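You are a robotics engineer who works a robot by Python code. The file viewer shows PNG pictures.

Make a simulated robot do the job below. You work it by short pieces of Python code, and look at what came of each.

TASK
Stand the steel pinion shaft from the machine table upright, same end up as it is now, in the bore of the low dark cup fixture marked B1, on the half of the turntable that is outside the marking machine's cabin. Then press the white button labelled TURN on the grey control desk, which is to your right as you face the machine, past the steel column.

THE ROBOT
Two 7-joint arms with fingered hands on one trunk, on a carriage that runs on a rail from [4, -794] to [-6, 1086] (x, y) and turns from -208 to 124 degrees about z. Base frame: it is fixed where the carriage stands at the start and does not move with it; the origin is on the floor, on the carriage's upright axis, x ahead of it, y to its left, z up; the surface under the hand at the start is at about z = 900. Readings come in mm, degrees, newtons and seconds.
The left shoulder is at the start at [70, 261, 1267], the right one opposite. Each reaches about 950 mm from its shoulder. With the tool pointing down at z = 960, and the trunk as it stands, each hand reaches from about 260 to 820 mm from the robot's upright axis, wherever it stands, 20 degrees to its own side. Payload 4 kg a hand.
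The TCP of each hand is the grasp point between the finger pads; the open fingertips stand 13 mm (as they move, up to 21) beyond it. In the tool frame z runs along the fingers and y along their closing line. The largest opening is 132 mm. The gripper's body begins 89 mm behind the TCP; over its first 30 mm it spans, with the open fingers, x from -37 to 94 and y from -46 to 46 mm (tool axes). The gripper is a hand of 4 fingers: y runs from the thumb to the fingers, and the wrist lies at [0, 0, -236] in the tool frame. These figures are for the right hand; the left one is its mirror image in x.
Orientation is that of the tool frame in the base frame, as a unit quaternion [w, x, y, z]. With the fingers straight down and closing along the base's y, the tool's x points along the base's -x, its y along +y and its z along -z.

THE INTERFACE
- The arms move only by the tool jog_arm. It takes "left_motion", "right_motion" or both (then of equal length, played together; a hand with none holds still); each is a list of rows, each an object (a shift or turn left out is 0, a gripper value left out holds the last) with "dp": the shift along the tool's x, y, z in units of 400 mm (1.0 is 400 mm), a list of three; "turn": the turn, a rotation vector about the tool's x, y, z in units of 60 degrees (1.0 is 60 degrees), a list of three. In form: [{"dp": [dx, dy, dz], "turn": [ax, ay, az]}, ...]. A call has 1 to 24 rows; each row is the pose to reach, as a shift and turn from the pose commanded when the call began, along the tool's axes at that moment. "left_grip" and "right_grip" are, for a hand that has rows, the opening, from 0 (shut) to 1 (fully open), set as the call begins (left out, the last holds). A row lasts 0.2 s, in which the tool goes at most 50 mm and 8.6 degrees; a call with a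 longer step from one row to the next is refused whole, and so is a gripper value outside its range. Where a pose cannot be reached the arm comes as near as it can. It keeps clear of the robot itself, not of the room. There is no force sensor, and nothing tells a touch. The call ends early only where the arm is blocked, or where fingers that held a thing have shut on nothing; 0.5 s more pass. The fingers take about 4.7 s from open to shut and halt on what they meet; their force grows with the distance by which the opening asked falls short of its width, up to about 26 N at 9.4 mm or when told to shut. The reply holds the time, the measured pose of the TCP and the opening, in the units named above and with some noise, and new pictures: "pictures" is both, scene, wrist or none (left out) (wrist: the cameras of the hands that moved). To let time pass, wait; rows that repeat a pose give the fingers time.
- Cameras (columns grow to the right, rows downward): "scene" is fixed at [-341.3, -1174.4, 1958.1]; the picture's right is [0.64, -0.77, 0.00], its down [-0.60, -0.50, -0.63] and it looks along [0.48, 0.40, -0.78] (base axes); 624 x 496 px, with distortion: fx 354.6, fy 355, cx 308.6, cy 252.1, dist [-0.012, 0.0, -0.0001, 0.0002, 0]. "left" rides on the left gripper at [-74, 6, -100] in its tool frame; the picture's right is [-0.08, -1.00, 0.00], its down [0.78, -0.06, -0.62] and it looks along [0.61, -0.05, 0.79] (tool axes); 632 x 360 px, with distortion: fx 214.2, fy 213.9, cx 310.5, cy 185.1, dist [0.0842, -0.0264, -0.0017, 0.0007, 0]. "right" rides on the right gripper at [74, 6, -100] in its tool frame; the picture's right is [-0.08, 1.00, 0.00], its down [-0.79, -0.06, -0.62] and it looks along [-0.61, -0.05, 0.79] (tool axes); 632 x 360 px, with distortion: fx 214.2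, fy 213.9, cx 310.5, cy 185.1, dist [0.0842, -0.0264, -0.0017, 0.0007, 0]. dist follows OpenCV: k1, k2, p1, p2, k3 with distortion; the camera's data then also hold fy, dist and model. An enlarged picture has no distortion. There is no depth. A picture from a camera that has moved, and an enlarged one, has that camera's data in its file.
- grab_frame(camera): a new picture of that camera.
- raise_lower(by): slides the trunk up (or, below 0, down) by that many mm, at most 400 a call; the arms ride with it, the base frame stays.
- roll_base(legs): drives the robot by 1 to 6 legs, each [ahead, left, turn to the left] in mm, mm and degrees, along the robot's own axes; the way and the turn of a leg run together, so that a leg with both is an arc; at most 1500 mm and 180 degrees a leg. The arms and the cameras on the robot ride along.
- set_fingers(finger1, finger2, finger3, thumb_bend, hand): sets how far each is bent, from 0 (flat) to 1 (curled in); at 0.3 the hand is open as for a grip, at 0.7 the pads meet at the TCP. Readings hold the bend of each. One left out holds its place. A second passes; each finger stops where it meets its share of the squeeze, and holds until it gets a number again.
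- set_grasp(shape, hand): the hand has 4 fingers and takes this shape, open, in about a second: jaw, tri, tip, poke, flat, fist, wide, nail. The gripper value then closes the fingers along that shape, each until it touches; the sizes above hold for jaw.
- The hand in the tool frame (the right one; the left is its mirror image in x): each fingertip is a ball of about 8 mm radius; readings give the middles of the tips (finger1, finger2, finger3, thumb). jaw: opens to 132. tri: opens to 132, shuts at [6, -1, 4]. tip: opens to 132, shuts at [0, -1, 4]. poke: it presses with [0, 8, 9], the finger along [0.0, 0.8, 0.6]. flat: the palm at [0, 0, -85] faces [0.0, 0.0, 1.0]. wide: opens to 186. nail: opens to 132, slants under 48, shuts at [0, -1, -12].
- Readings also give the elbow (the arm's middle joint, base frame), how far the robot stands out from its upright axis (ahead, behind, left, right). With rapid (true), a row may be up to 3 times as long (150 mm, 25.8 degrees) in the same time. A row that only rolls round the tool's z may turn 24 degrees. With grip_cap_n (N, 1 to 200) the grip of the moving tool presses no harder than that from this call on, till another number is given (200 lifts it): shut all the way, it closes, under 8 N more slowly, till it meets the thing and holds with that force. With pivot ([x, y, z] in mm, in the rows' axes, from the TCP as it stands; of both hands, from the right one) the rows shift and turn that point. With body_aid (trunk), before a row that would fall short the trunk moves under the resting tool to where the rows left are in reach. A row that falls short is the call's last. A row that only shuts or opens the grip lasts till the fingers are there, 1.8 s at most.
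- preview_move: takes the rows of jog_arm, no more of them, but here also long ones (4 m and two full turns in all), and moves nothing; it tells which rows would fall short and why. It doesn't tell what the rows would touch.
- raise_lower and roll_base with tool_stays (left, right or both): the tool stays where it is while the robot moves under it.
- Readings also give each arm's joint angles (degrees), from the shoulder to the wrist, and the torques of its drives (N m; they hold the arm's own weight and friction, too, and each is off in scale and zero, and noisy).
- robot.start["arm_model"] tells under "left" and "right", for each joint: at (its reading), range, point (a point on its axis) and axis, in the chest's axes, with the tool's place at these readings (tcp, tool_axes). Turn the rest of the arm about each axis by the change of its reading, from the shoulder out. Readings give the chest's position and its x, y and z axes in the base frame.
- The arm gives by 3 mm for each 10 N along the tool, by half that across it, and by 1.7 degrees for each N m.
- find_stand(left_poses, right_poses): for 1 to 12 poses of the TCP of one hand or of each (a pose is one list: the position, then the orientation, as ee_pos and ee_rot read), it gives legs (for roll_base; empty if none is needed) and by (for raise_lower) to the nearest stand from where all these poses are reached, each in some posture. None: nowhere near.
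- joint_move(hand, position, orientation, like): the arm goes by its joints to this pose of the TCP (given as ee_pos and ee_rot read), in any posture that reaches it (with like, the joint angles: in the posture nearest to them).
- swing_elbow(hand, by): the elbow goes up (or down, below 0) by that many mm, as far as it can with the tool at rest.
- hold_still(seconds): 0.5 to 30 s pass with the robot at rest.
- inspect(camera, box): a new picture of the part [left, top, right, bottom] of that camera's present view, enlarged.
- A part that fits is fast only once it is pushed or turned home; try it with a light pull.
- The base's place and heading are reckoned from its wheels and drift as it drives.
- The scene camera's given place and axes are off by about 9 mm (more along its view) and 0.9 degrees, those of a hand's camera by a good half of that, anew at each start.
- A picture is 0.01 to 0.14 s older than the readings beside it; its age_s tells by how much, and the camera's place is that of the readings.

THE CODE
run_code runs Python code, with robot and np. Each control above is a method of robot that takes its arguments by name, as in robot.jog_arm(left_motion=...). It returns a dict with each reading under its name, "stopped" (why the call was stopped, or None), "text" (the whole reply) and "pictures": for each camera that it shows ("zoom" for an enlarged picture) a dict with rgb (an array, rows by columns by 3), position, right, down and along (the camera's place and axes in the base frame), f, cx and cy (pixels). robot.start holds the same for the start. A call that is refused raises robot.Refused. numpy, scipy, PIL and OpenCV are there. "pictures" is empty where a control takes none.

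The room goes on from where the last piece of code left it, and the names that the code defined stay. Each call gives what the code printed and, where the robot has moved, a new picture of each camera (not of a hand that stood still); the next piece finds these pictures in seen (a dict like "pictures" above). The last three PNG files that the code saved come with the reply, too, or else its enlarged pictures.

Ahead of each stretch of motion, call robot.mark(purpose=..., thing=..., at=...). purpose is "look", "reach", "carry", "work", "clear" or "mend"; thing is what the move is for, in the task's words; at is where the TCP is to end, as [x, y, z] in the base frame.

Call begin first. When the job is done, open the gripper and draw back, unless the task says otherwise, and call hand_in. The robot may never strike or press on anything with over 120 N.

Request:
begin()

```text
The code runs in /workdir/runs/start0.
time: 0.0
left_ee_pos: [561.6, 290.0, 1229.9]
left_ee_rot: [0.0, 0.0, 1.0, 0.0]
left_width: 131.7
left_shape: jaw
left_bend: [0.3, 0.3, 0.3, 0.3]
left_fingertips: [[-22.4, 74.0, 6.1], [-0.5, 74.0, 5.1], [22.9, 73.8, 4.9], [1.4, -75.9, 3.4]]
left_joint angles: [99.5, 44.9, -72.2, 81.6, -86.4, 115.2, -51.4]
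left_joint torques: [17.5, 0.75, 5.34, 0.15, 1.01, -0.38, 0.28]
left_elbow: [350.0, 500.8, 1323.3]
right_ee_pos: [646.1, -178.5, 1235.5]
right_ee_rot: [0.001, 0.001, 1.0, 0.001]
right_width: 132.2
right_shape: jaw
right_bend: [0.3, 0.3, 0.3, 0.3]
right_fingertips: [[23.3, 73.6, 5.1], [-0.4, 74.0, 4.4], [-23.3, 73.7, 4.4], [0.6, -74.7, 3.9]]
right_joint angles: [101.4, 23.4, -74.4, 57.4, -91.9, 112.6, 125.1]
right_joint torques: [24.77, 1.13, 6.88, -0.4, 0.83, 0.0, -0.07]
right_elbow: [416.5, -380.3, 1345.1]
trunk travel left (down, up): [-744.0, 196.0]
robot x, y, heading: [1.1, -2.3, -0.0]
stands out: [737.0, 219.0, 1297.0, 1005.0]
chest position: [-2.0, 0.2, 1266.3]
chest axes: [[1.0, 0.0, 0.0], [0.0, 1.0, 0.0], [0.0, 0.0, 1.0]]
at 0 s; pictures: scene, right, left
```

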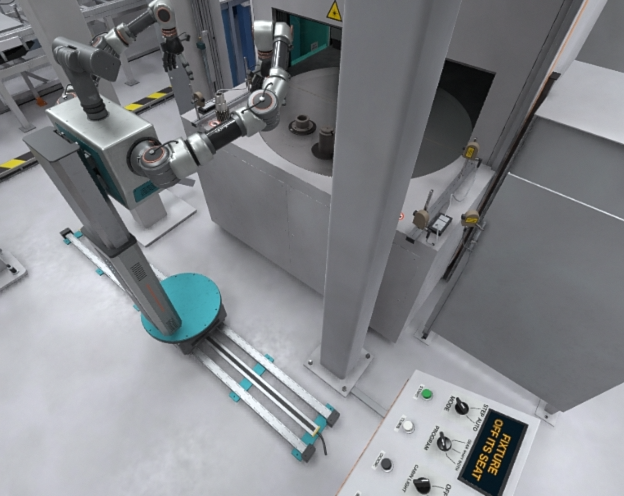

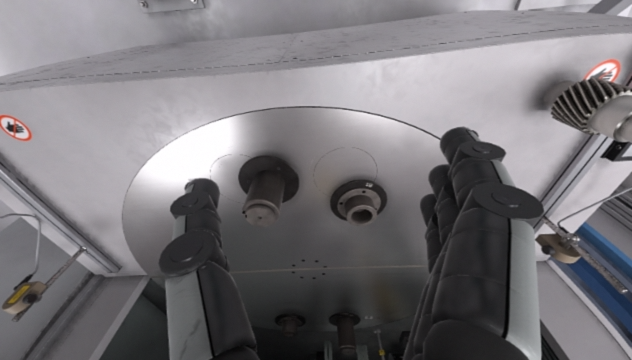

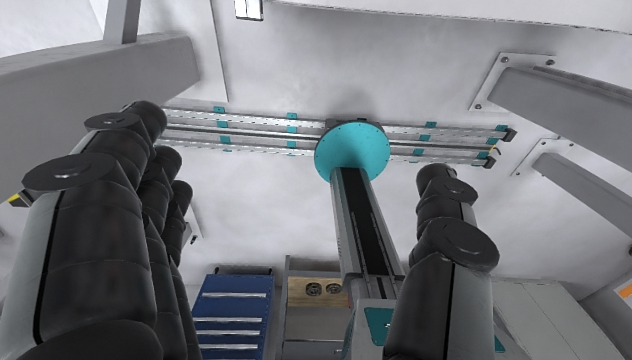

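```python
from PIL import Image
import json
print(robot.start.keys())
for k,v in robot.start.items():
    if k not in('pictures','text'): print(k,v)
for c,p in robot.start['pictures'].items():
    print(c,{k:v for k,v in p.items() if k!='rgb'})
def save(p,n):
    Image.fromarray(p['rgb']).save(n)
r=robot.inspect(camera='scene',box=[180,60,360,200]);save(r['pictures']['zoom'],'a.png');print(r['text'])
r=robot.inspect(camera='scene',box=[350,350,550,496]);save(r['pictures']['zoom'],'b.png')
r=robot.inspect(camera='right',box=[200,120,420,260]);save(r['pictures']['zoom'],'c.png')
```

```text
dict_keys(['stopped', 'text', 'time', 'left_ee_pos', 'left_ee_rot', 'left_width', 'left_shape', 'left_bend', 'left_fingertips', 'left_joint angles', 'left_joint torques', 'left_elbow', 'right_ee_pos', 'right_ee_rot', 'right_width', 'right_shape', 'right_bend', 'right_fingertips', 'right_joint angles', 'right_joint torques', 'right_elbow', 'trunk travel left (down, up)', 'robot x, y, heading', 'stands out', 'chest position', 'chest axes', 'pictures', 'arm_model'])
stopped None
time 0.0
left_ee_pos [561.6, 290.0, 1229.9]
left_ee_rot [0.0, 0.0, 1.0, 0.0]
left_width 131.7
left_shape jaw
left_bend [0.3, 0.3, 0.3, 0.3]
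left_fingertips [[-22.4, 74.0, 6.1], [-0.5, 74.0, 5.1], [22.9, 73.8, 4.9], [1.4, -75.9, 3.4]]
left_joint angles [99.5, 44.9, -72.2, 81.6, -86.4, 115.2, -51.4]
left_joint torques [17.5, 0.75, 5.34, 0.15, 1.01, -0.38, 0.28]
left_elbow [350.0, 500.8, 1323.3]
right_ee_pos [646.1, -178.5, 1235.5]
right_ee_rot [0.001, 0.001, 1.0, 0.001]
right_width 132.2
right_shape jaw
right_bend [0.3, 0.3, 0.3, 0.3]
right_fingertips [[23.3, 73.6, 5.1], [-0.4, 74.0, 4.4], [-23.3, 73.7, 4.4], [0.6, -74.7, 3.9]]
right_joint angles [101.4, 23.4, -74.4, 57.4, -91.9, 112.6, 125.1]
right_joint torques [24.77, 1.13, 6.88, -0.4, 0.83, 0.0, -0.07]
right_elbow [416.5, -380.3, 1345.1]
trunk travel left (down, up) [-744.0, 196.0]
robot x, y, heading [1.1, -2.3, -0.0]
stands out [737.0, 219.0, 1297.0, 1005.0]
chest position [-2.0, 0.2, 1266.3]
chest axes [[1.0, 0.0, 0.0], [0.0, 1.0, 0.0], [0.0, 0.0, 1.0]]
arm_model {'left': {'at': [99.55, 44.87, -72.22, 81.61, -86.43, 115.16, -51.36], 'range': [[-66.0, 170.0], [-23.0, 147.0], [-147.0, 147.0], [2.0, 144.0], [-164.0, 164.0], [-115.0, 115.0], [-172.0, 172.0]], 'point': [[70.0, 187.9, 0.0], [70.0, 261.0, 0.0], [148.1, 339.9, 13.1], [349.6, 502.7, 56.7], [443.2, 468.0, 103.5], [561.7, 290.5, 199.0], [561.7, 290.5, 144.0]], 'axis': [[0.0, -1.0, 0.0], [-0.1659, 0.0, 0.9861], [-0.6989, -0.7055, -0.1176], [0.3704, -0.2164, -0.9033], [-0.7073, 0.5647, -0.4253], [0.624, 0.7814, -0.0002], [0.0, 0.0003, 1.0]], 'slides': [False, False, False, False, False, False, False], 'tcp': [561.7, 290.4, -37.3], 'tool_axes': [[-1.0, -0.0006, 0.0], [-0.0006, 1.0, -0.0003], [0.0, -0.0003, -1.0]]}, 'right': {'at': [101.45, 23.38, -74.41, 57.42, -91.89, 112.55, 125.12], 'range': [[-66.0, 170.0], [-23.0, 147.0], [-147.0, 147.0], [2.0, 144.0], [-164.0, 164.0], [-115.0, 115.0], [-172.0,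 172.0]], 'point': [[70.0, -188.0, 0.0], [70.0, -261.1, 0.0], [170.6, -305.4, 20.4], [415.3, -381.2, 78.5], [513.4, -350.5, 118.2], [645.9, -178.1, 204.4], [646.0, -178.2, 149.4]], 'axis': [[0.0, -1.0, 0.0], [0.1985, 0.0, -0.9801], [0.8996, -0.3969, 0.1822], [-0.2957, -0.2467, 0.9229], [0.7552, 0.5312, 0.3839], [-0.5749, 0.8182, -0.0012], [0.0011, -0.0007, -1.0]], 'slides': [False, False, False, False, False, False, False], 'tcp': [646.2, -178.3, -32.0], 'tool_axes': [[-1.0, 0.0005, -0.0011], [0.0005, 1.0, -0.0007], [0.0011, -0.0007, -1.0]]}}
scene {'position': array([ -341.3, -1174.4,  1958.1]), 'right': array([ 0.6373, -0.7706,  0.    ]), 'down': array([-0.6004, -0.4966, -0.6269]), 'along': array([ 0.483 ,  0.3995, -0.7791]), 'f': 354.6, 'cx': 308.6, 'cy': 252.1, 'fy': 355.0, 'dist': array([-0.012 ,  0.    , -0.0001,  0.0002,  0.    ]), 'model': 'radial', 'age_s': 0.101}
right {'position': array([ 571. , -173.4, 1335.2]), 'right': array([ 0.0776,  0.997 , -0.    ]), 'down': array([ 0.7838, -0.0611,  0.618 ]), 'along': array([ 0.6161, -0.0479, -0.7861]), 'f': 214.2, 'cx': 310.5, 'cy': 185.1, 'fy': 213.9, 'dist': array([ 0.0842, -0.0264, -0.0017,  0.0007,  0.    ]), 'model': 'radial', 'age_s': 0.092}
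left {'position': array([ 635.1,  296. , 1330.7]), 'right': array([ 7.970e-02, -9.969e-01, -3.000e-04]), 'down': array([-0.7853, -0.063 ,  0.6159]), 'along': array([-0.614 , -0.0489, -0.7878]), 'f': 214.2, 'cx': 310.5, 'cy': 185.1, 'fy': 213.9, 'dist': array([ 0.0842, -0.0264, -0.0017,  0.0007,  0.    ]), 'model': 'radial', 'age_s': 0.105}
3.45 times; it has an f, cx and cy of its own
at 0 s; pictures: a.png, b.png, c.png
```

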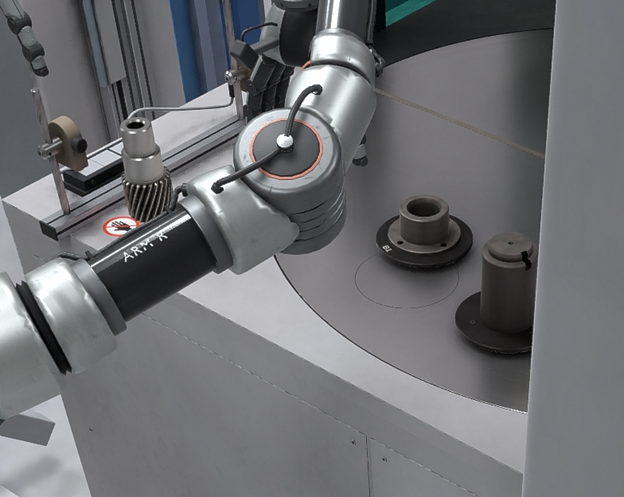

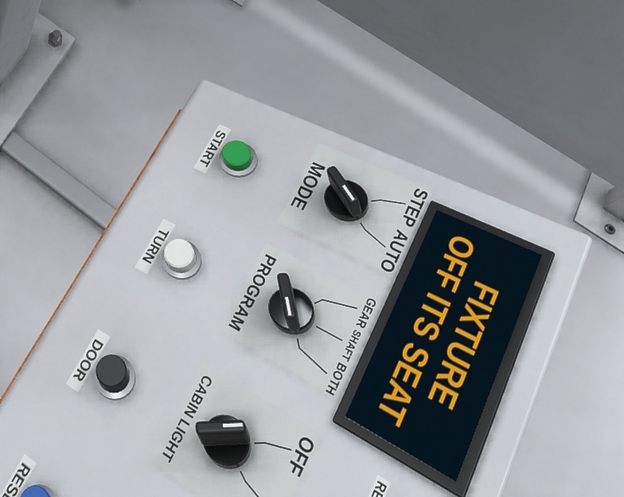

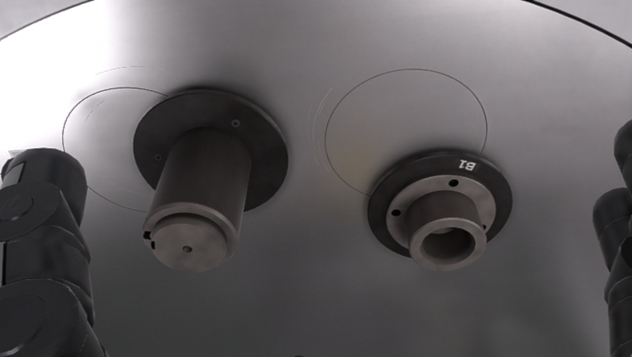

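```python
r=robot.inspect(camera='scene',box=[265,95,345,165]);save(r['pictures']['zoom'],'a.png');zs_fix=r['pictures']['zoom'];print(r['text'])
r=robot.inspect(camera='scene',box=[190,75,260,140]);save(r['pictures']['zoom'],'b.png');zs_sh=r['pictures']['zoom']
r=robot.inspect(camera='right',box=[500,50,632,170]);save(r['pictures']['zoom'],'c.png');zr_sh=r['pictures']['zoom']
for z in (zs_fix,zs_sh,zr_sh): print({k:v for k,v in z.items() if k!='rgb'},z['rgb'].shape)
```

```text
7.07 times; it has an f, cx and cy of its own
{'position': array([ -341.3, -1174.4,  1958.1]), 'right': array([ 0.6373, -0.7706,  0.    ]), 'down': array([-0.6004, -0.4966, -0.6269]), 'along': array([ 0.483 ,  0.3995, -0.7791]), 'f': 2507.8, 'cx': 337.4, 'cy': 1112.3, 'age_s': 0.101} (497, 624, 3)
{'position': array([ -341.3, -1174.4,  1958.1]), 'right': array([ 0.6373, -0.7706,  0.    ]), 'down': array([-0.6004, -0.4966, -0.6269]), 'along': array([ 0.483 ,  0.3995, -0.7791]), 'f': 2686.9, 'cx': 948.0, 'cy': 1346.1, 'age_s': 0.101} (497, 624, 3)
{'position': array([ 571. , -173.4, 1335.2]), 'right': array([ 0.0776,  0.997 , -0.    ]), 'down': array([ 0.7838, -0.0611,  0.618 ]), 'along': array([ 0.6161, -0.0479, -0.7861]), 'f': 672.3, 'cx': -361.6, 'cy': 399.8, 'age_s': 0.092} (357, 632, 3)
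at 0 s; pictures: a.png, b.png, c.png
```

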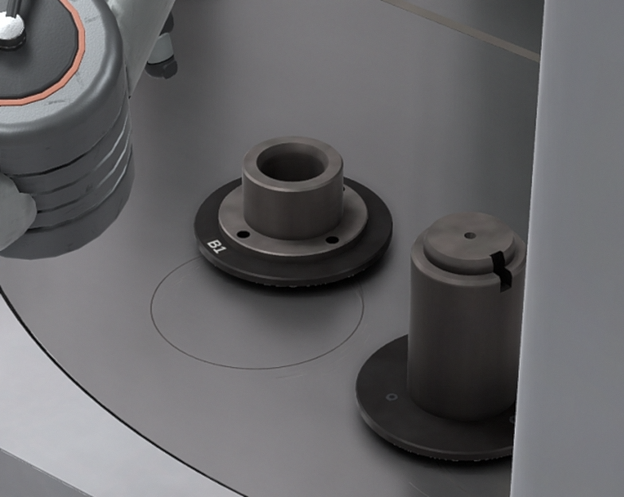

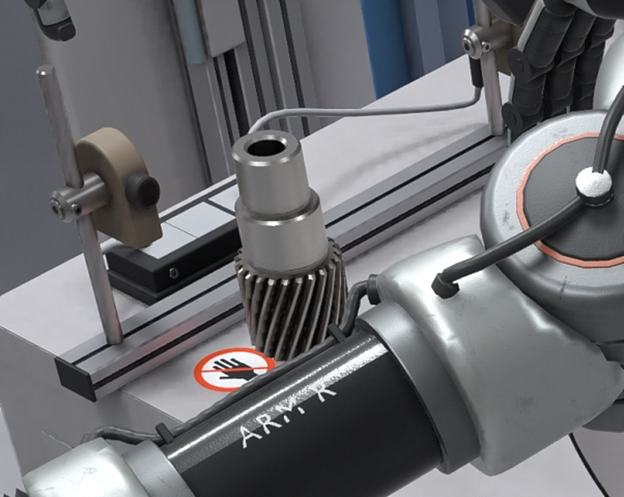

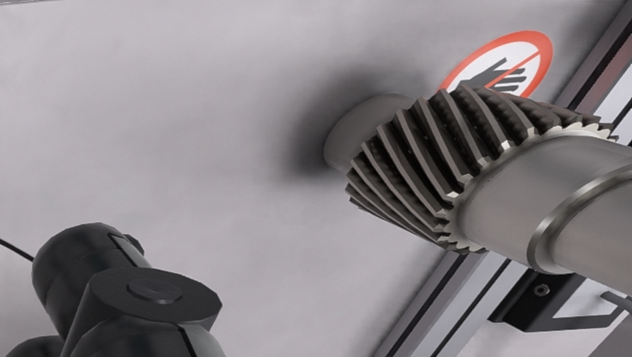

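```python
r=robot.inspect(camera='right',box=[305,140,405,235]);save(r['pictures']['zoom'],'a.png');zr_fix=r['pictures']['zoom'];print(r['text'])
r=robot.inspect(camera='right',box=[230,240,430,360]);save(r['pictures']['zoom'],'b.png')
r=robot.inspect(camera='scene',box=[130,0,530,320]);save(r['pictures']['zoom'],'c.png')
```

```text
3.77 times; it has an f, cx and cy of its own
at 0 s; pictures: a.png, b.png, c.png
```

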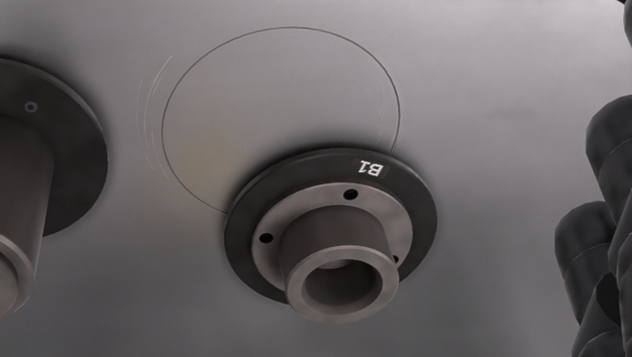

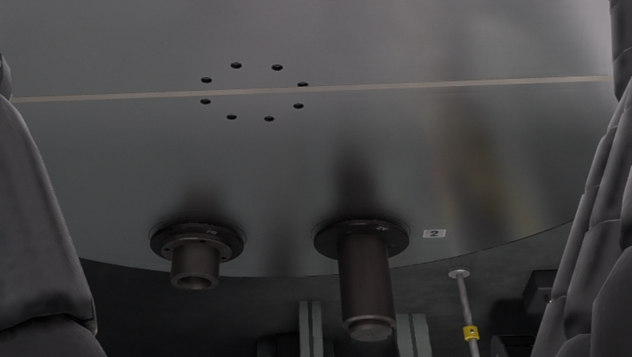

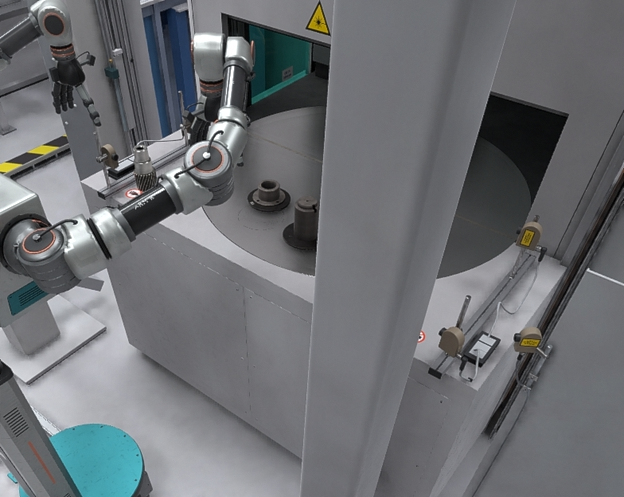

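```python
import cv2
from scipy.spatial.transform import Rotation as Rot
def ray(p,u,v):
    if 'dist' in p and p.get('dist') is not None:
        K=np.array([[p['f'],0,p['cx']],[0,p.get('fy',p['f']),p['cy']],[0,0,1]])
        x,y=cv2.undistortPointsIter(np.array([[[u,v]]],float),K,np.array(p['dist'],float),None,None,(3,50,1e-8))[0,0]
    else:
        x=(u-p['cx'])/p['f'];y=(v-p['cy'])/p['f']
    d=x*np.array(p['right'])+y*np.array(p['down'])+np.array(p['along'])
    return np.array(p['position'],float),d/np.linalg.norm(d)
def onz(p,u,v,z):
    o,d=ray(p,u,v);return o+d*(z-o[2])/d[2]
def tri(*rs):
    A=np.zeros((3,3));b=np.zeros(3)
    for o,d in rs:
        M=np.eye(3)-np.outer(d,d);A+=M;b+=M@o
    x=np.linalg.solve(A,b)
    return x,[np.linalg.norm(np.cross(x-o,d)) for o,d in rs]
def proj(p,X):
    X=np.atleast_2d(X)-np.array(p['position'])
    Rm=np.linalg.inv(np.array([p['right'],p['down'],p['along']]).T)
    c=X@Rm.T
    x=c[:,0]/c[:,2];y=c[:,1]/c[:,2]
    if p.get('dist') is not None:
        k1,k2,p1,p2,k3=p['dist'];r2=x*x+y*y;s=1+k1*r2+k2*r2*r2+k3*r2**3
        x,y=x*s+2*p1*x*y+p2*(r2+2*x*x),y*s+p1*(r2+2*y*y)+2*p2*x*y
    return np.c_[p['f']*x+p['cx'],p.get('fy',p['f'])*y+p['cy']]
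np.set_printoptions(precision=1,suppress=True)
print('cup top',tri(ray(zs_fix,293,163),ray(zr_fix,342,283)))
print('B1 label',tri(ray(zs_fix,216,246),ray(zr_fix,371,169)))
print('hole1',tri(ray(zs_fix,243.5,234),ray(zr_fix,350.5,194)))
print('hole2',tri(ray(zs_fix,333,240),ray(zr_fix,266,238)))
print('circle ctr',tri(ray(zs_fix,257,305),ray(zr_fix,281,123)))
for z in (890,900,910):
    print(z,[onz(zr_fix,u,v,z) for u,v in[(162,130),(400,120),(290,27)]],[onz(zs_fix,u,v,z) for u,v in[(151,310),(364,305),(255,369)]])
print('shaft base',[onz(zr_sh,u,v,900) for u,v in [(323,155),(340,118),(385,94),(340,174)]])
for z in (1040,1060,1080,1100): print(onz(zs_sh,266,148,z))
```

```text
cup top (array([937.7, -81.8, 978.2]), [np.float64(9.298549326492292), np.float64(9.298549326492227)])
B1 label (array([888.1, -54. , 924.6]), [np.float64(12.73986364836421), np.float64(12.739863648364617)])
hole1 (array([900.7, -68.7, 934.2]), [np.float64(11.780013703430832), np.float64(11.780013703431122)])
hole2 (array([ 935.4, -123.1,  934.4]), [np.float64(10.76779031528342), np.float64(10.767790315283268)])
circle ctr (array([ 864.8, -110. ,  907.2]), [np.float64(9.019579752870742), np.float64(9.019579752870929)])
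890 [array([ 886.7, -190.3,  890. ]), array([890.9, -31.1, 890. ]), array([ 815.4, -106.4,  890. ])] [array([817.6, -37.8, 890. ]), array([ 922.5, -154.6,  890. ]), array([ 810.9, -144.6,  890. ])]
900 [array([ 879.6, -189.9,  900. ]), array([883.7, -34.3, 900. ]), array([ 809.9, -107.9,  900. ])] [array([806.7, -48.4, 900. ]), array([ 910.6, -164.1,  900. ]), array([ 800.1, -154.3,  900. ])]
910 [array([ 872.5, -189.5,  910. ]), array([876.5, -37.5, 910. ]), array([ 804.4, -109.4,  910. ])] [array([795.9, -59.1, 910. ]), array([ 898.8, -173.7,  910. ]), array([ 789.3, -163.9,  910. ])]
shaft base [array([747.3, 252.5, 900. ]), array([724.5, 250.6, 900. ]), array([712. , 269.9, 900. ]), array([761. , 270.3, 900. ])]
[ 741.1  326.2 1040. ]
[ 717.5  293.5 1060. ]
[ 693.9  260.9 1080. ]
[ 670.4  228.2 1100. ]
at 0 s; pictures: none, as the robot has not moved
```

```python
def zoom(cam,box,name=None,up=1):
    r=robot.inspect(camera=cam,box=[int(b) for b in box]);p=r['pictures']['zoom']
    if name:
        im=Image.fromarray(p['rgb'])
        if up!=1: im=im.resize((im.width*up,im.height*up),Image.BICUBIC)
        im.save(name)
    return p
zs_lh=zoom('scene',[130,10,230,95],'a.png',2)
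zs_base=zoom('scene',[125,255,245,355],'b.png')
zs_rail=zoom('scene',[230,320,400,470],'c.png')
print(proj(zs_lh,[[561.6+22.4,290+74,1229.9-6],[561.6,290+74,1229.9-5],[561.6-23,290+74,1229.9-5],[561.6-1.4,290-75.9,1229.9-3.4]])*2)
print(proj(zs_fix,[[646.1-.6,-178.5-74.7,1235.5-3.9]]))
print(proj(zs_sh,[[646.1-23,-178.5+74,1235.5-5],[646.1,-178.5+74,1235.5-5],[646.1+23,-178.5+74,1235.5-5],[561.6-1.4,290-75.9,1229.9-3.4]]))
```

```text
[[626.4 659.1]
 [580.  675.9]
 [532.5 696.2]
 [818.3 785.5]]
[[193.6  55.6]]
[[562.  142.4]
 [591.7 126.3]
 [620.9 110.4]
 [ 95.   16.5]]
at 0 s; pictures: a.png, b.png, c.png
```

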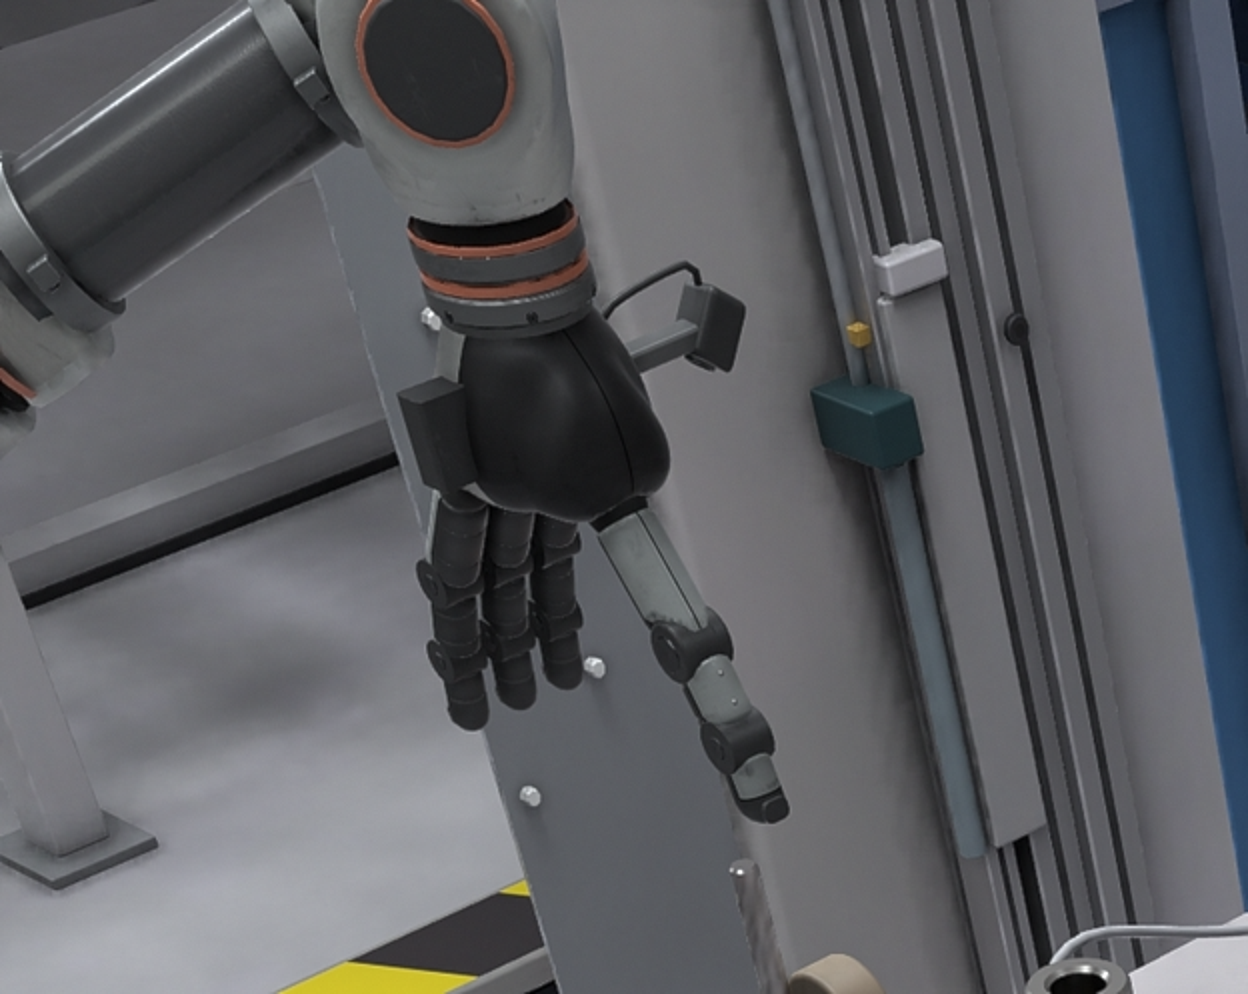

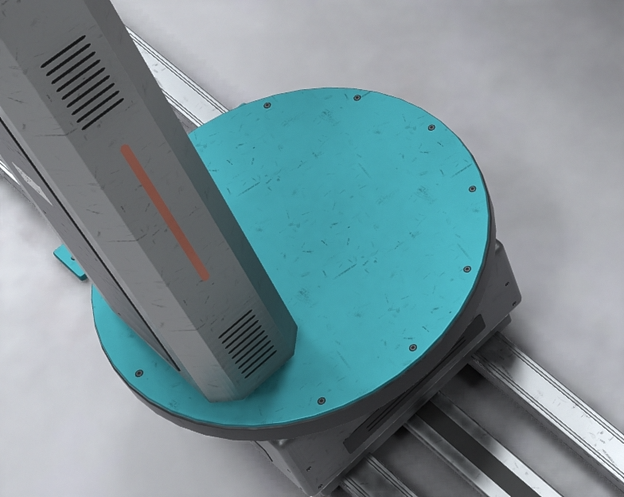

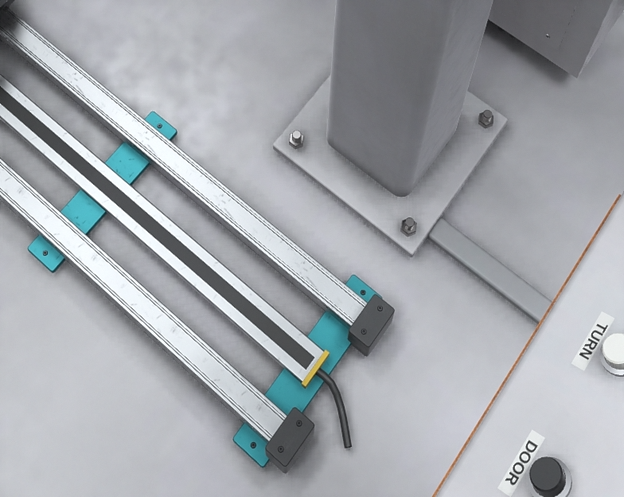

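```python
zl_base=zoom('left',[300,105,410,195],'a.png',2)
zl_rail=zoom('left',[450,40,570,180],'b.png',2)
zr_tall=zoom('right',[215,145,315,235],'c.png',2)
```

```text
at 0 s; pictures: a.png, b.png, c.png
```

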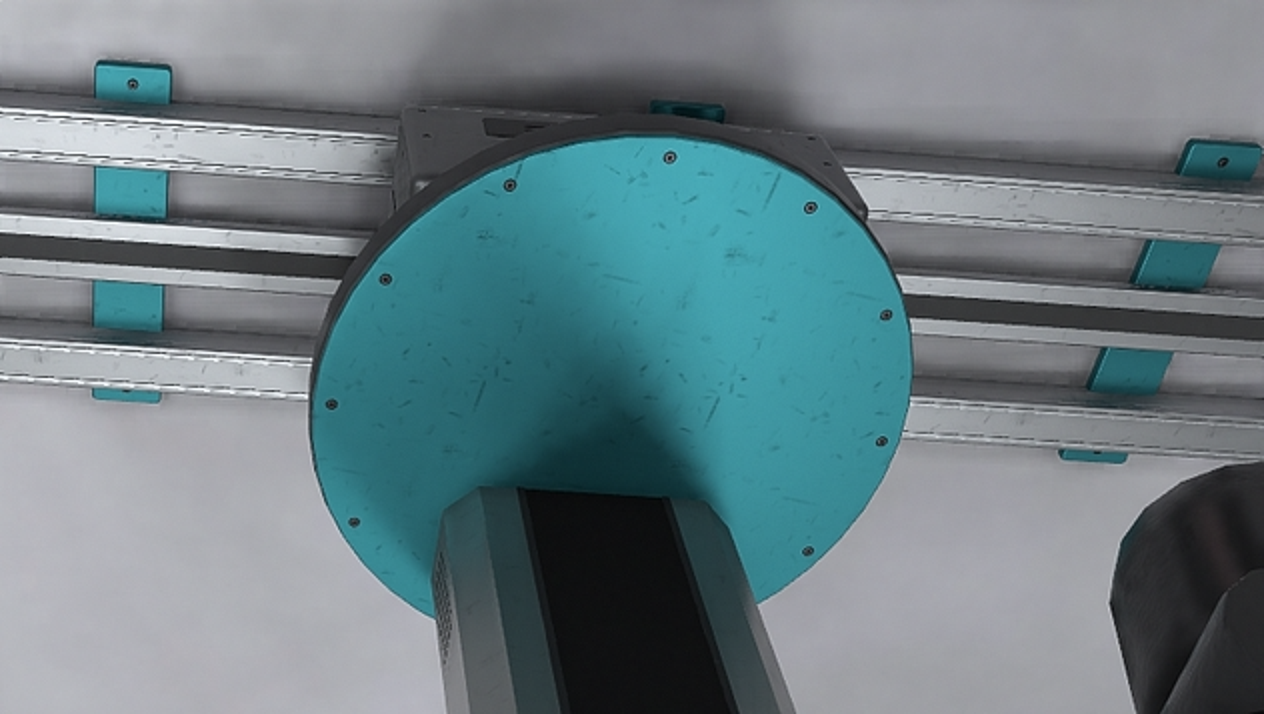

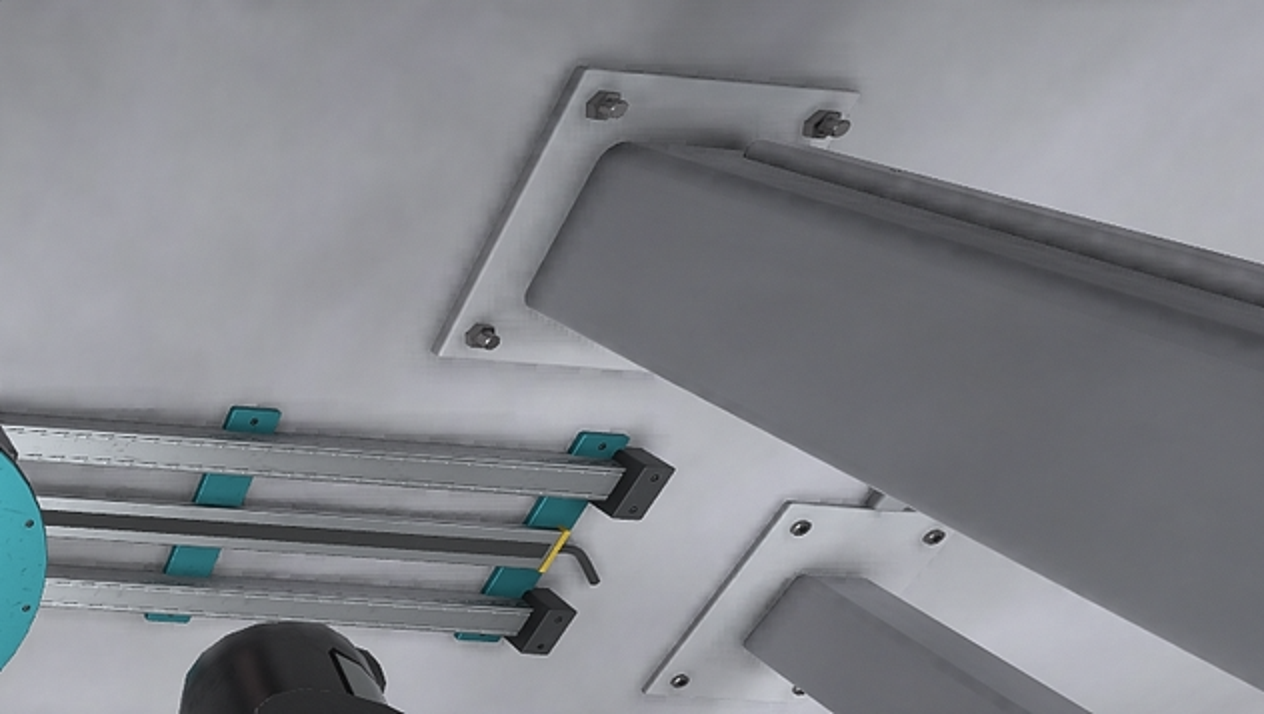

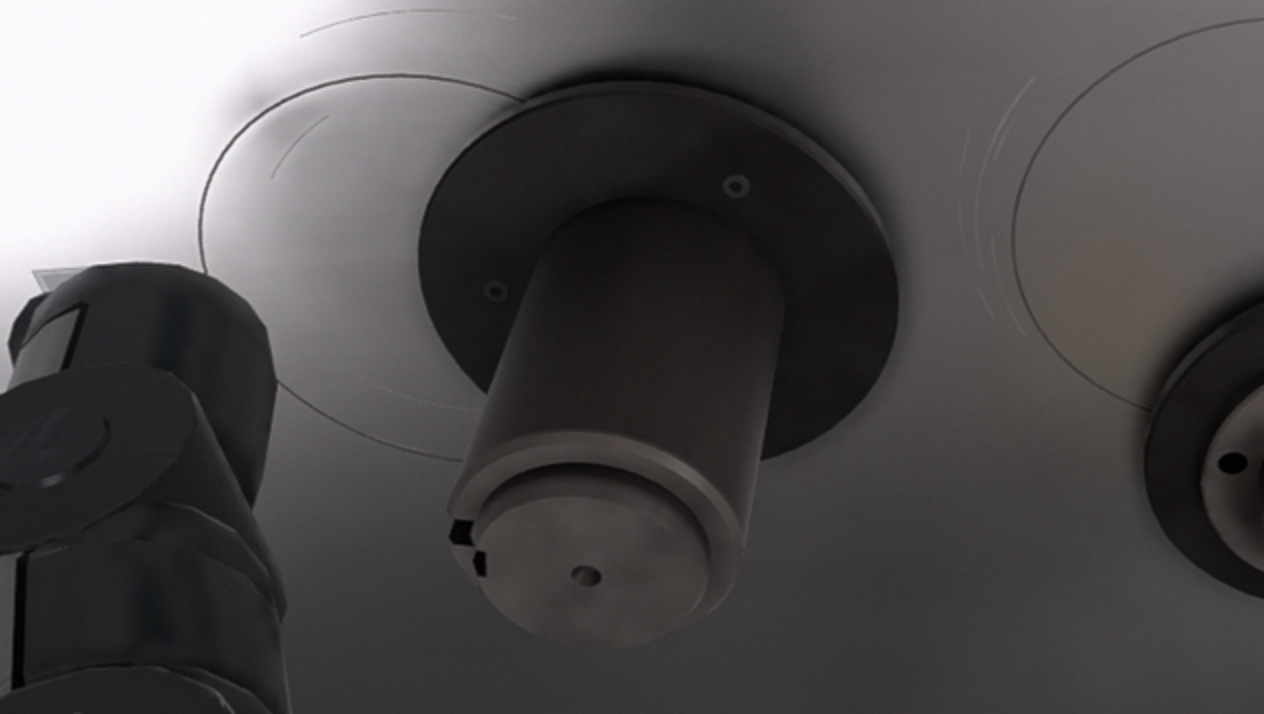

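```python
def up(p,name,k=2,crop=None):
    im=Image.fromarray(p['rgb'])
    if crop: im=im.crop(crop)
    im.resize((im.width*k,im.height*k),Image.BICUBIC).save(name)
up(zs_fix,'a.png');up(zs_sh,'b.png')
zr_cup=zoom('right',[325,172,395,230],'c.png',2)
```

```text
at 0 s; pictures: a.png, b.png, c.png
```

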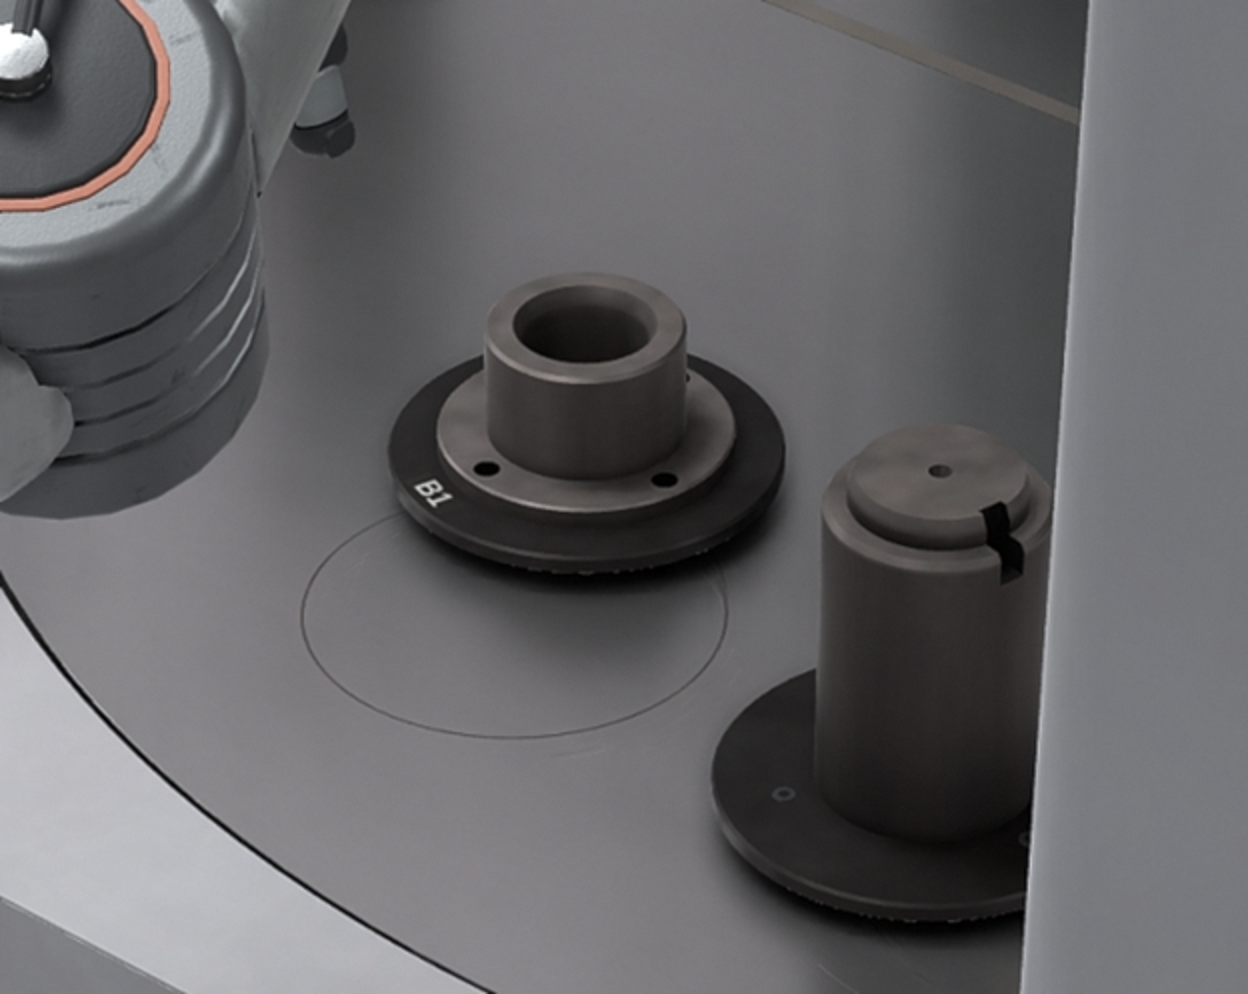

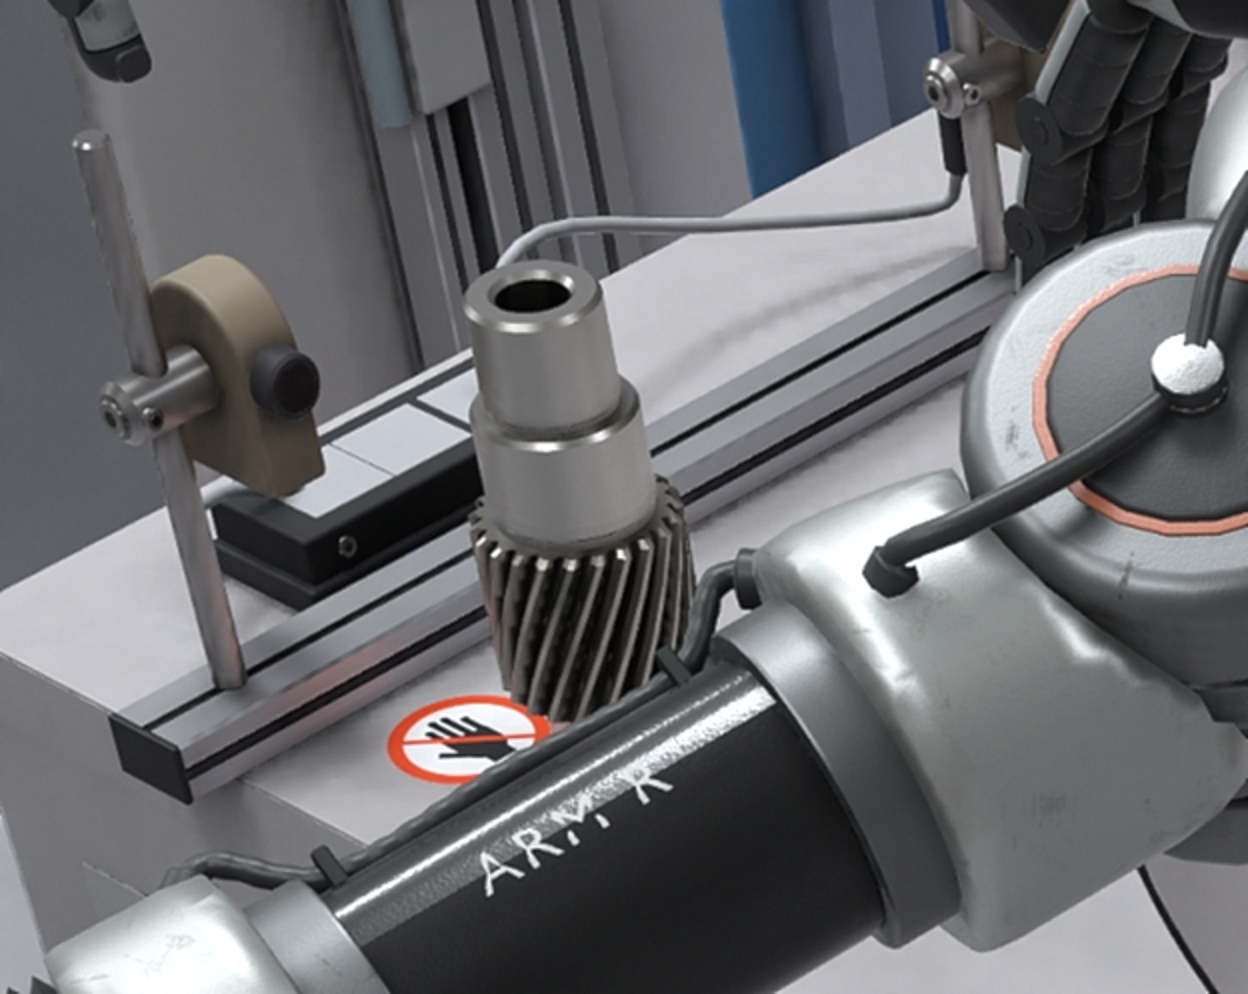

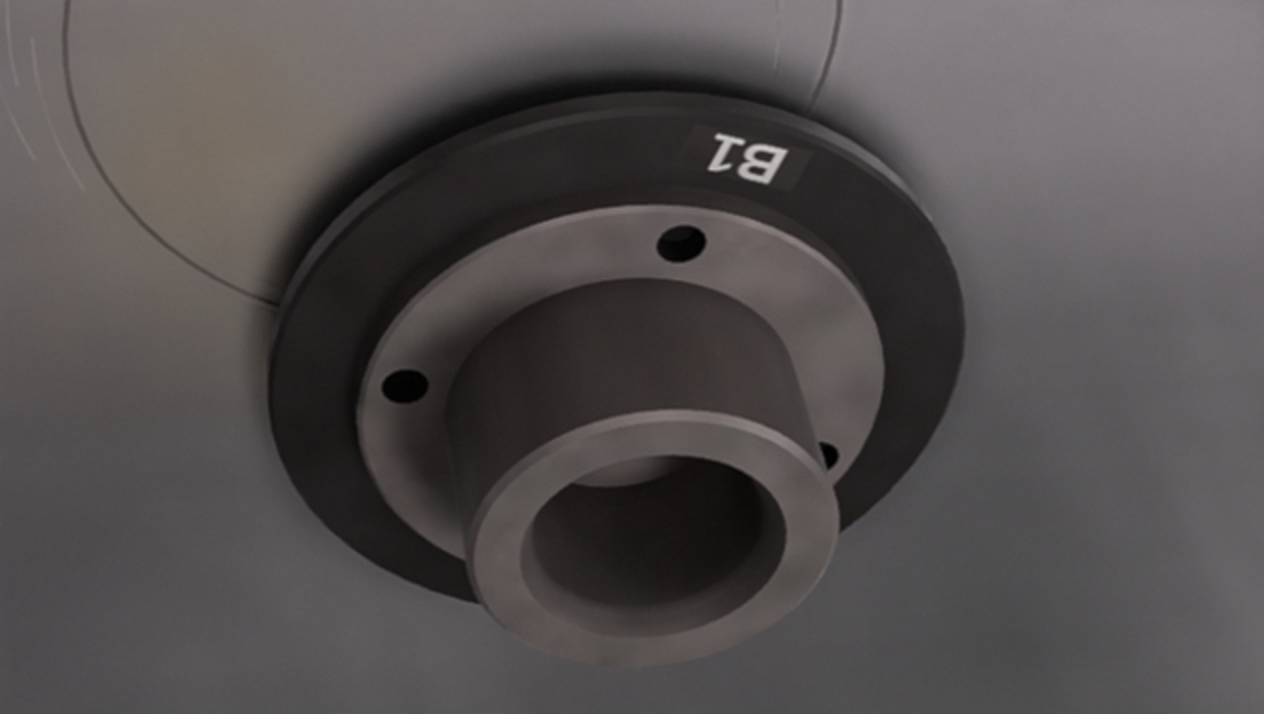

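```python
from scipy.optimize import least_squares
def h(u,v,k=2): return ((u+.5)/k-.5,(v+.5)/k-.5)
CORR={'scene':np.zeros(6),'left':np.zeros(6),'right':np.zeros(6)}
def cc(p,cam,c=None):
    c=CORR[cam] if c is None else c
    Rn=np.array([p['right'],p['down'],p['along']]).T
    U,_,Vt=np.linalg.svd(Rn);Rn=U@Vt
    Rt=Rn@Rot.from_rotvec(np.radians(c[:3])).as_matrix()
    q=dict(p);q['right'],q['down'],q['along']=Rt.T;q['position']=np.array(p['position'])+Rn@c[3:]
    return q
def Rq(q): return Rot.from_quat([q[1],q[2],q[3],q[0]]).as_matrix()
def tips(r,hand): return np.array(r[hand+'_ee_pos'])+np.array(r[hand+'_fingertips'])@Rq(r[hand+'_ee_rot']).T
S=robot.start;lt=tips(S,'left');rt=tips(S,'right')
known=[('scene',zs_lh,h(563,670),lt[0],2.5),('scene',zs_lh,h(516,690),lt[1],2.5),('scene',zs_lh,h(468,710),lt[2],2.5),('scene',zs_lh,h(765,799),lt[3],2.5),('scene',zs_fix,h(325,128),rt[3],3)]
pts={'hole1':[('scene',zs_fix,h(486,468.5)),('right',zr_cup,h(681,243.5))],
'hole2':[('scene',zs_fix,h(664.5,480)),('right',zr_cup,h(405,386))],
'label':[('scene',zs_fix,h(433,493)),('right',zr_cup,h(747,158))],
'tall':[('scene',zs_fix,h(939.5,470)),('right',zr_tall,h(586,575))],
'scr':[('scene',zs_fix,h(783,793)),('right',zr_tall,h(736,186))],
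'r1':[('scene',zs_rail,(159.5,126)),('left',zl_rail,h(254,421)),('left',zl_base,h(1223,161))],
'r2':[('scene',zs_rail,(363,292.5)),('left',zl_rail,h(602,446))],
'r3':[('scene',zs_rail,(381,309)),('left',zl_rail,h(654,478))],
'r4':[('scene',zs_rail,(281,448)),('left',zl_rail,h(541,646))],
'pl':[('scene',zs_rail,(274,146.5)),('left',zl_rail,h(440,356))],
}
# base screws: index k -> angle 15+30k
for u,v in[(267,105),(357,97.5),(431,127.5),(472,188.5),(467,269),(413,347.5),(321,401),(138.5,373.5)]:
    x=onz(zs_base,u,v,200);print(x,np.degrees(np.arctan2(x[1],x[0])))
for u,v in[(354,522),(331,404),(385,279),(510,185),(670,157),(810,208),(886,314),(881,441),(808,551)]:
    x=onz(zl_base,*h(u,v),200);print(x,np.degrees(np.arctan2(x[1],x[0])))
```

```text
[ 92.8 227.1 200. ] 67.77992109852751
[169.9 151.4 200. ] 41.714340393381434
[198.5  47.5 200. ] 13.44818601929635
[172.3 -56.6 200. ] -18.192846606752752
[  96.9 -134.3  200. ] -54.18311379282342
[  -6.6 -163.5  200. ] -92.30630938467371
[-111.5 -136.4  200. ] -129.26501730087236
[-218.    43.2  200. ] 168.80394823980413
[-127.1  177.9  200. ] 125.55323109935429
[-21.5 206.6 200. ] 95.94752128698924
[ 84.2 177.9 200. ] 64.6684704086362
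[161.8  99.9 200. ] 31.67901540293149
[190.6  -6.2 200. ] -1.872106356212801
[ 161.8 -111.9  200. ] -34.663903335790415
[  85.7 -189.1  200. ] -65.62025715690733
[ -20.3 -217.1  200. ] -95.33082482697583
[-126.  -188.9  200. ] -123.69326552802184
at 0 s; pictures: none, as the robot has not moved
```

```python
screws=[('scene',zs_base,uv,a) for uv,a in zip([(267,105),(357,97.5),(431,127.5),(472,188.5),(467,269),(413,347.5),(321,401),(138.5,373.5)],[60,30,0,-30,-60,-90,-120,180])]
screws+=[('left',zl_base,h(*uv),a) for uv,a in zip([(354,522),(331,404),(385,279),(510,185),(670,157),(810,208),(886,314),(881,441),(808,551)],range(120,-121,-30))]
circ={'bore':[('scene',zs_fix,h(*uv)) for uv in[(513,324),(657,323),(585,286),(585,362)]]+[('right',zr_cup,h(*uv)) for uv in[(521,557),(787,534),(668,455),(640,637)]],
'ring':[('scene',zs_fix,h(*uv)) for uv in[(301.5,616),(512,738),(727,612),(385,521)]]+[('right',zr_fix,uv) for uv in[(162,132),(399,118),(295,27),(225,212)]],
}
def bundle(verbose=True):
    names=list(pts);cn=list(circ)
    x0=[np.concatenate([CORR[c] for c in('scene','left','right')]),[200,210,0,0]]
    for n in names: x0.append(tri(*[ray(cc(p,c),*uv) for c,p,uv in pts[n]])[0])
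    for n in cn: x0.append(C0[n])
    x0=np.concatenate(x0)
    def res(x):
        C={'scene':x[:6],'left':x[6:12],'right':x[12:18]};r=[]
        r+=list(C['scene'][:3]/.55)+list(C['scene'][3:]/np.array([5,5,10]))
        for c in('left','right'): r+=list(C[c][:3]/.3)+list(C[c][3:]/np.array([3,3,5]))
        for c,p,uv,X,s in known: r+=list((proj(cc(p,c,C[c]),X)[0]-uv)/s)
        z,R_,bx,by=x[18:22];r+=[bx/1.5,by/1.5]
        for c,p,uv,a in screws: r+=list((proj(cc(p,c,C[c]),[bx+R_*np.cos(np.radians(a)),by+R_*np.sin(np.radians(a)),z])[0]-uv)/.8)
        i=22
        for n in names:
            for c,p,uv in pts[n]: r+=list((proj(cc(p,c,C[c]),x[i:i+3])[0]-uv)/p.get('sig',.8))
            i+=3
        for n in cn:
            for c,p,uv in circ[n]:
                X=onz(cc(p,c,C[c]),*uv,x[i+2]);r.append((np.hypot(*(X[:2]-x[i:i+2]))-x[i+3])/.7)
            i+=4
        return np.array(r)
    s=least_squares(res,x0,x_scale='jac');x=s.x;sd=np.sqrt(np.diag(np.linalg.inv(s.jac.T@s.jac)))
    CORR.update({'scene':x[:6],'left':x[6:12],'right':x[12:18]})
    out={};i=22
    for n in names: out[n]=x[i:i+3];print(n,x[i:i+3],sd[i:i+3]);i+=3
    for n in cn: out[n]=x[i:i+4];print(n,x[i:i+4],sd[i:i+4]);i+=4
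    with np.printoptions(precision=2): print(CORR,x[18:22],sd[:22]);print(s.fun)
    return out
C0={'bore':[935,-80,975,27],'ring':[865,-110,905,78]}
L=bundle()
```

```text
hole1 [926.2 -66.3 916.5] [4.7 3.6 3.8]
hole2 [ 962.4 -122.3  916.2] [4.8 3.3 3.7]
label [911.6 -52.4 907.9] [4.6 3.6 3.8]
tall [ 885.1 -302.1 1027.8] [3.9 2.6 2.9]
scr [ 845.2 -270.5  909.4] [4.  2.8 3.4]
r1 [ 139.2 -506.    17.2] [2.  2.5 6.8]
r2 [ 141.4 -941.    18. ] [2.3 3.9 7.5]
r3 [ 126.7 -982.1   66.7] [2.3 4.  7.3]
r4 [-113.  -981.6   69.8] [2.2 4.  7.7]
pl [ 233.8 -683.5   22.4] [2.3 3.1 7. ]
bore [972.6 -76.2 957.5  26.5] [4.9 3.6 3.5 0.3]
ring [ 887.6 -111.8  893.6   78.2] [4.3 3.3 3.6 0.5]
{'scene': array([ 0.1 ,  0.63,  0.41, -0.7 , -0.06, -1.3 ]), 'left': array([-0.33,  0.17,  0.18,  2.48,  0.42,  3.97]), 'right': array([ 0.17, -0.03, -0.23,  0.41, -1.43, -0.22])} [253.92 202.19   0.76   0.67] [0.1  0.12 0.08 2.9  3.53 4.74 0.16 0.12 0.11 2.37 2.56 2.89 0.21 0.26
 0.16 2.72 2.03 3.36 5.13 0.8  1.35 1.39]
[ 0.19  1.14  0.74 -0.14 -0.01 -0.13 -1.1   0.58  0.61  0.83  0.14  0.79
  0.57 -0.1  -0.78  0.14 -0.48 -0.04  0.51  0.59  0.8  -0.1   0.72 -0.04
 -1.11  0.01 -0.78 -0.35  0.51  0.45 -0.31  0.02 -0.24  0.01  0.28 -0.25
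  0.27  0.41  0.02  0.07 -0.43  0.22  0.02 -0.02 -0.13 -0.26  0.2   0.06
  0.41  0.12  0.23  0.02 -0.12 -0.08 -0.23  0.03  0.12 -0.57 -0.03  0.3
  0.15 -0.03 -0.05 -0.11  0.21 -0.18  0.04 -0.15 -0.06  0.06 -0.01  0.05
  0.2  -0.15  0.05 -0.13 -0.19  0.28 -0.03  0.27  0.13 -0.12  0.04 -0.15
  0.26 -0.07  0.08  0.19 -0.21  0.03  0.25 -0.1  -0.24  0.23 -0.28  0.11
  0.27 -0.25  0.17 -0.05 -0.2   0.2   0.22 -0.08 -0.18  0.18  0.12  0.16
 -0.73 -0.68  0.42  0.48  0.09  0.14  0.37 -0.41  0.32 -0.42  0.34  0.31
 -0.16 -0.35]
at 0 s; pictures: none, as the robot has not moved
```

```python
up(zr_sh,'a.png')
zr_sh2=zoom('right',[535,55,625,135],'b.png',2)
zr_side=zoom('right',[500,120,632,300],'c.png',2)
```

```text
at 0 s; pictures: a.png, b.png, c.png
```

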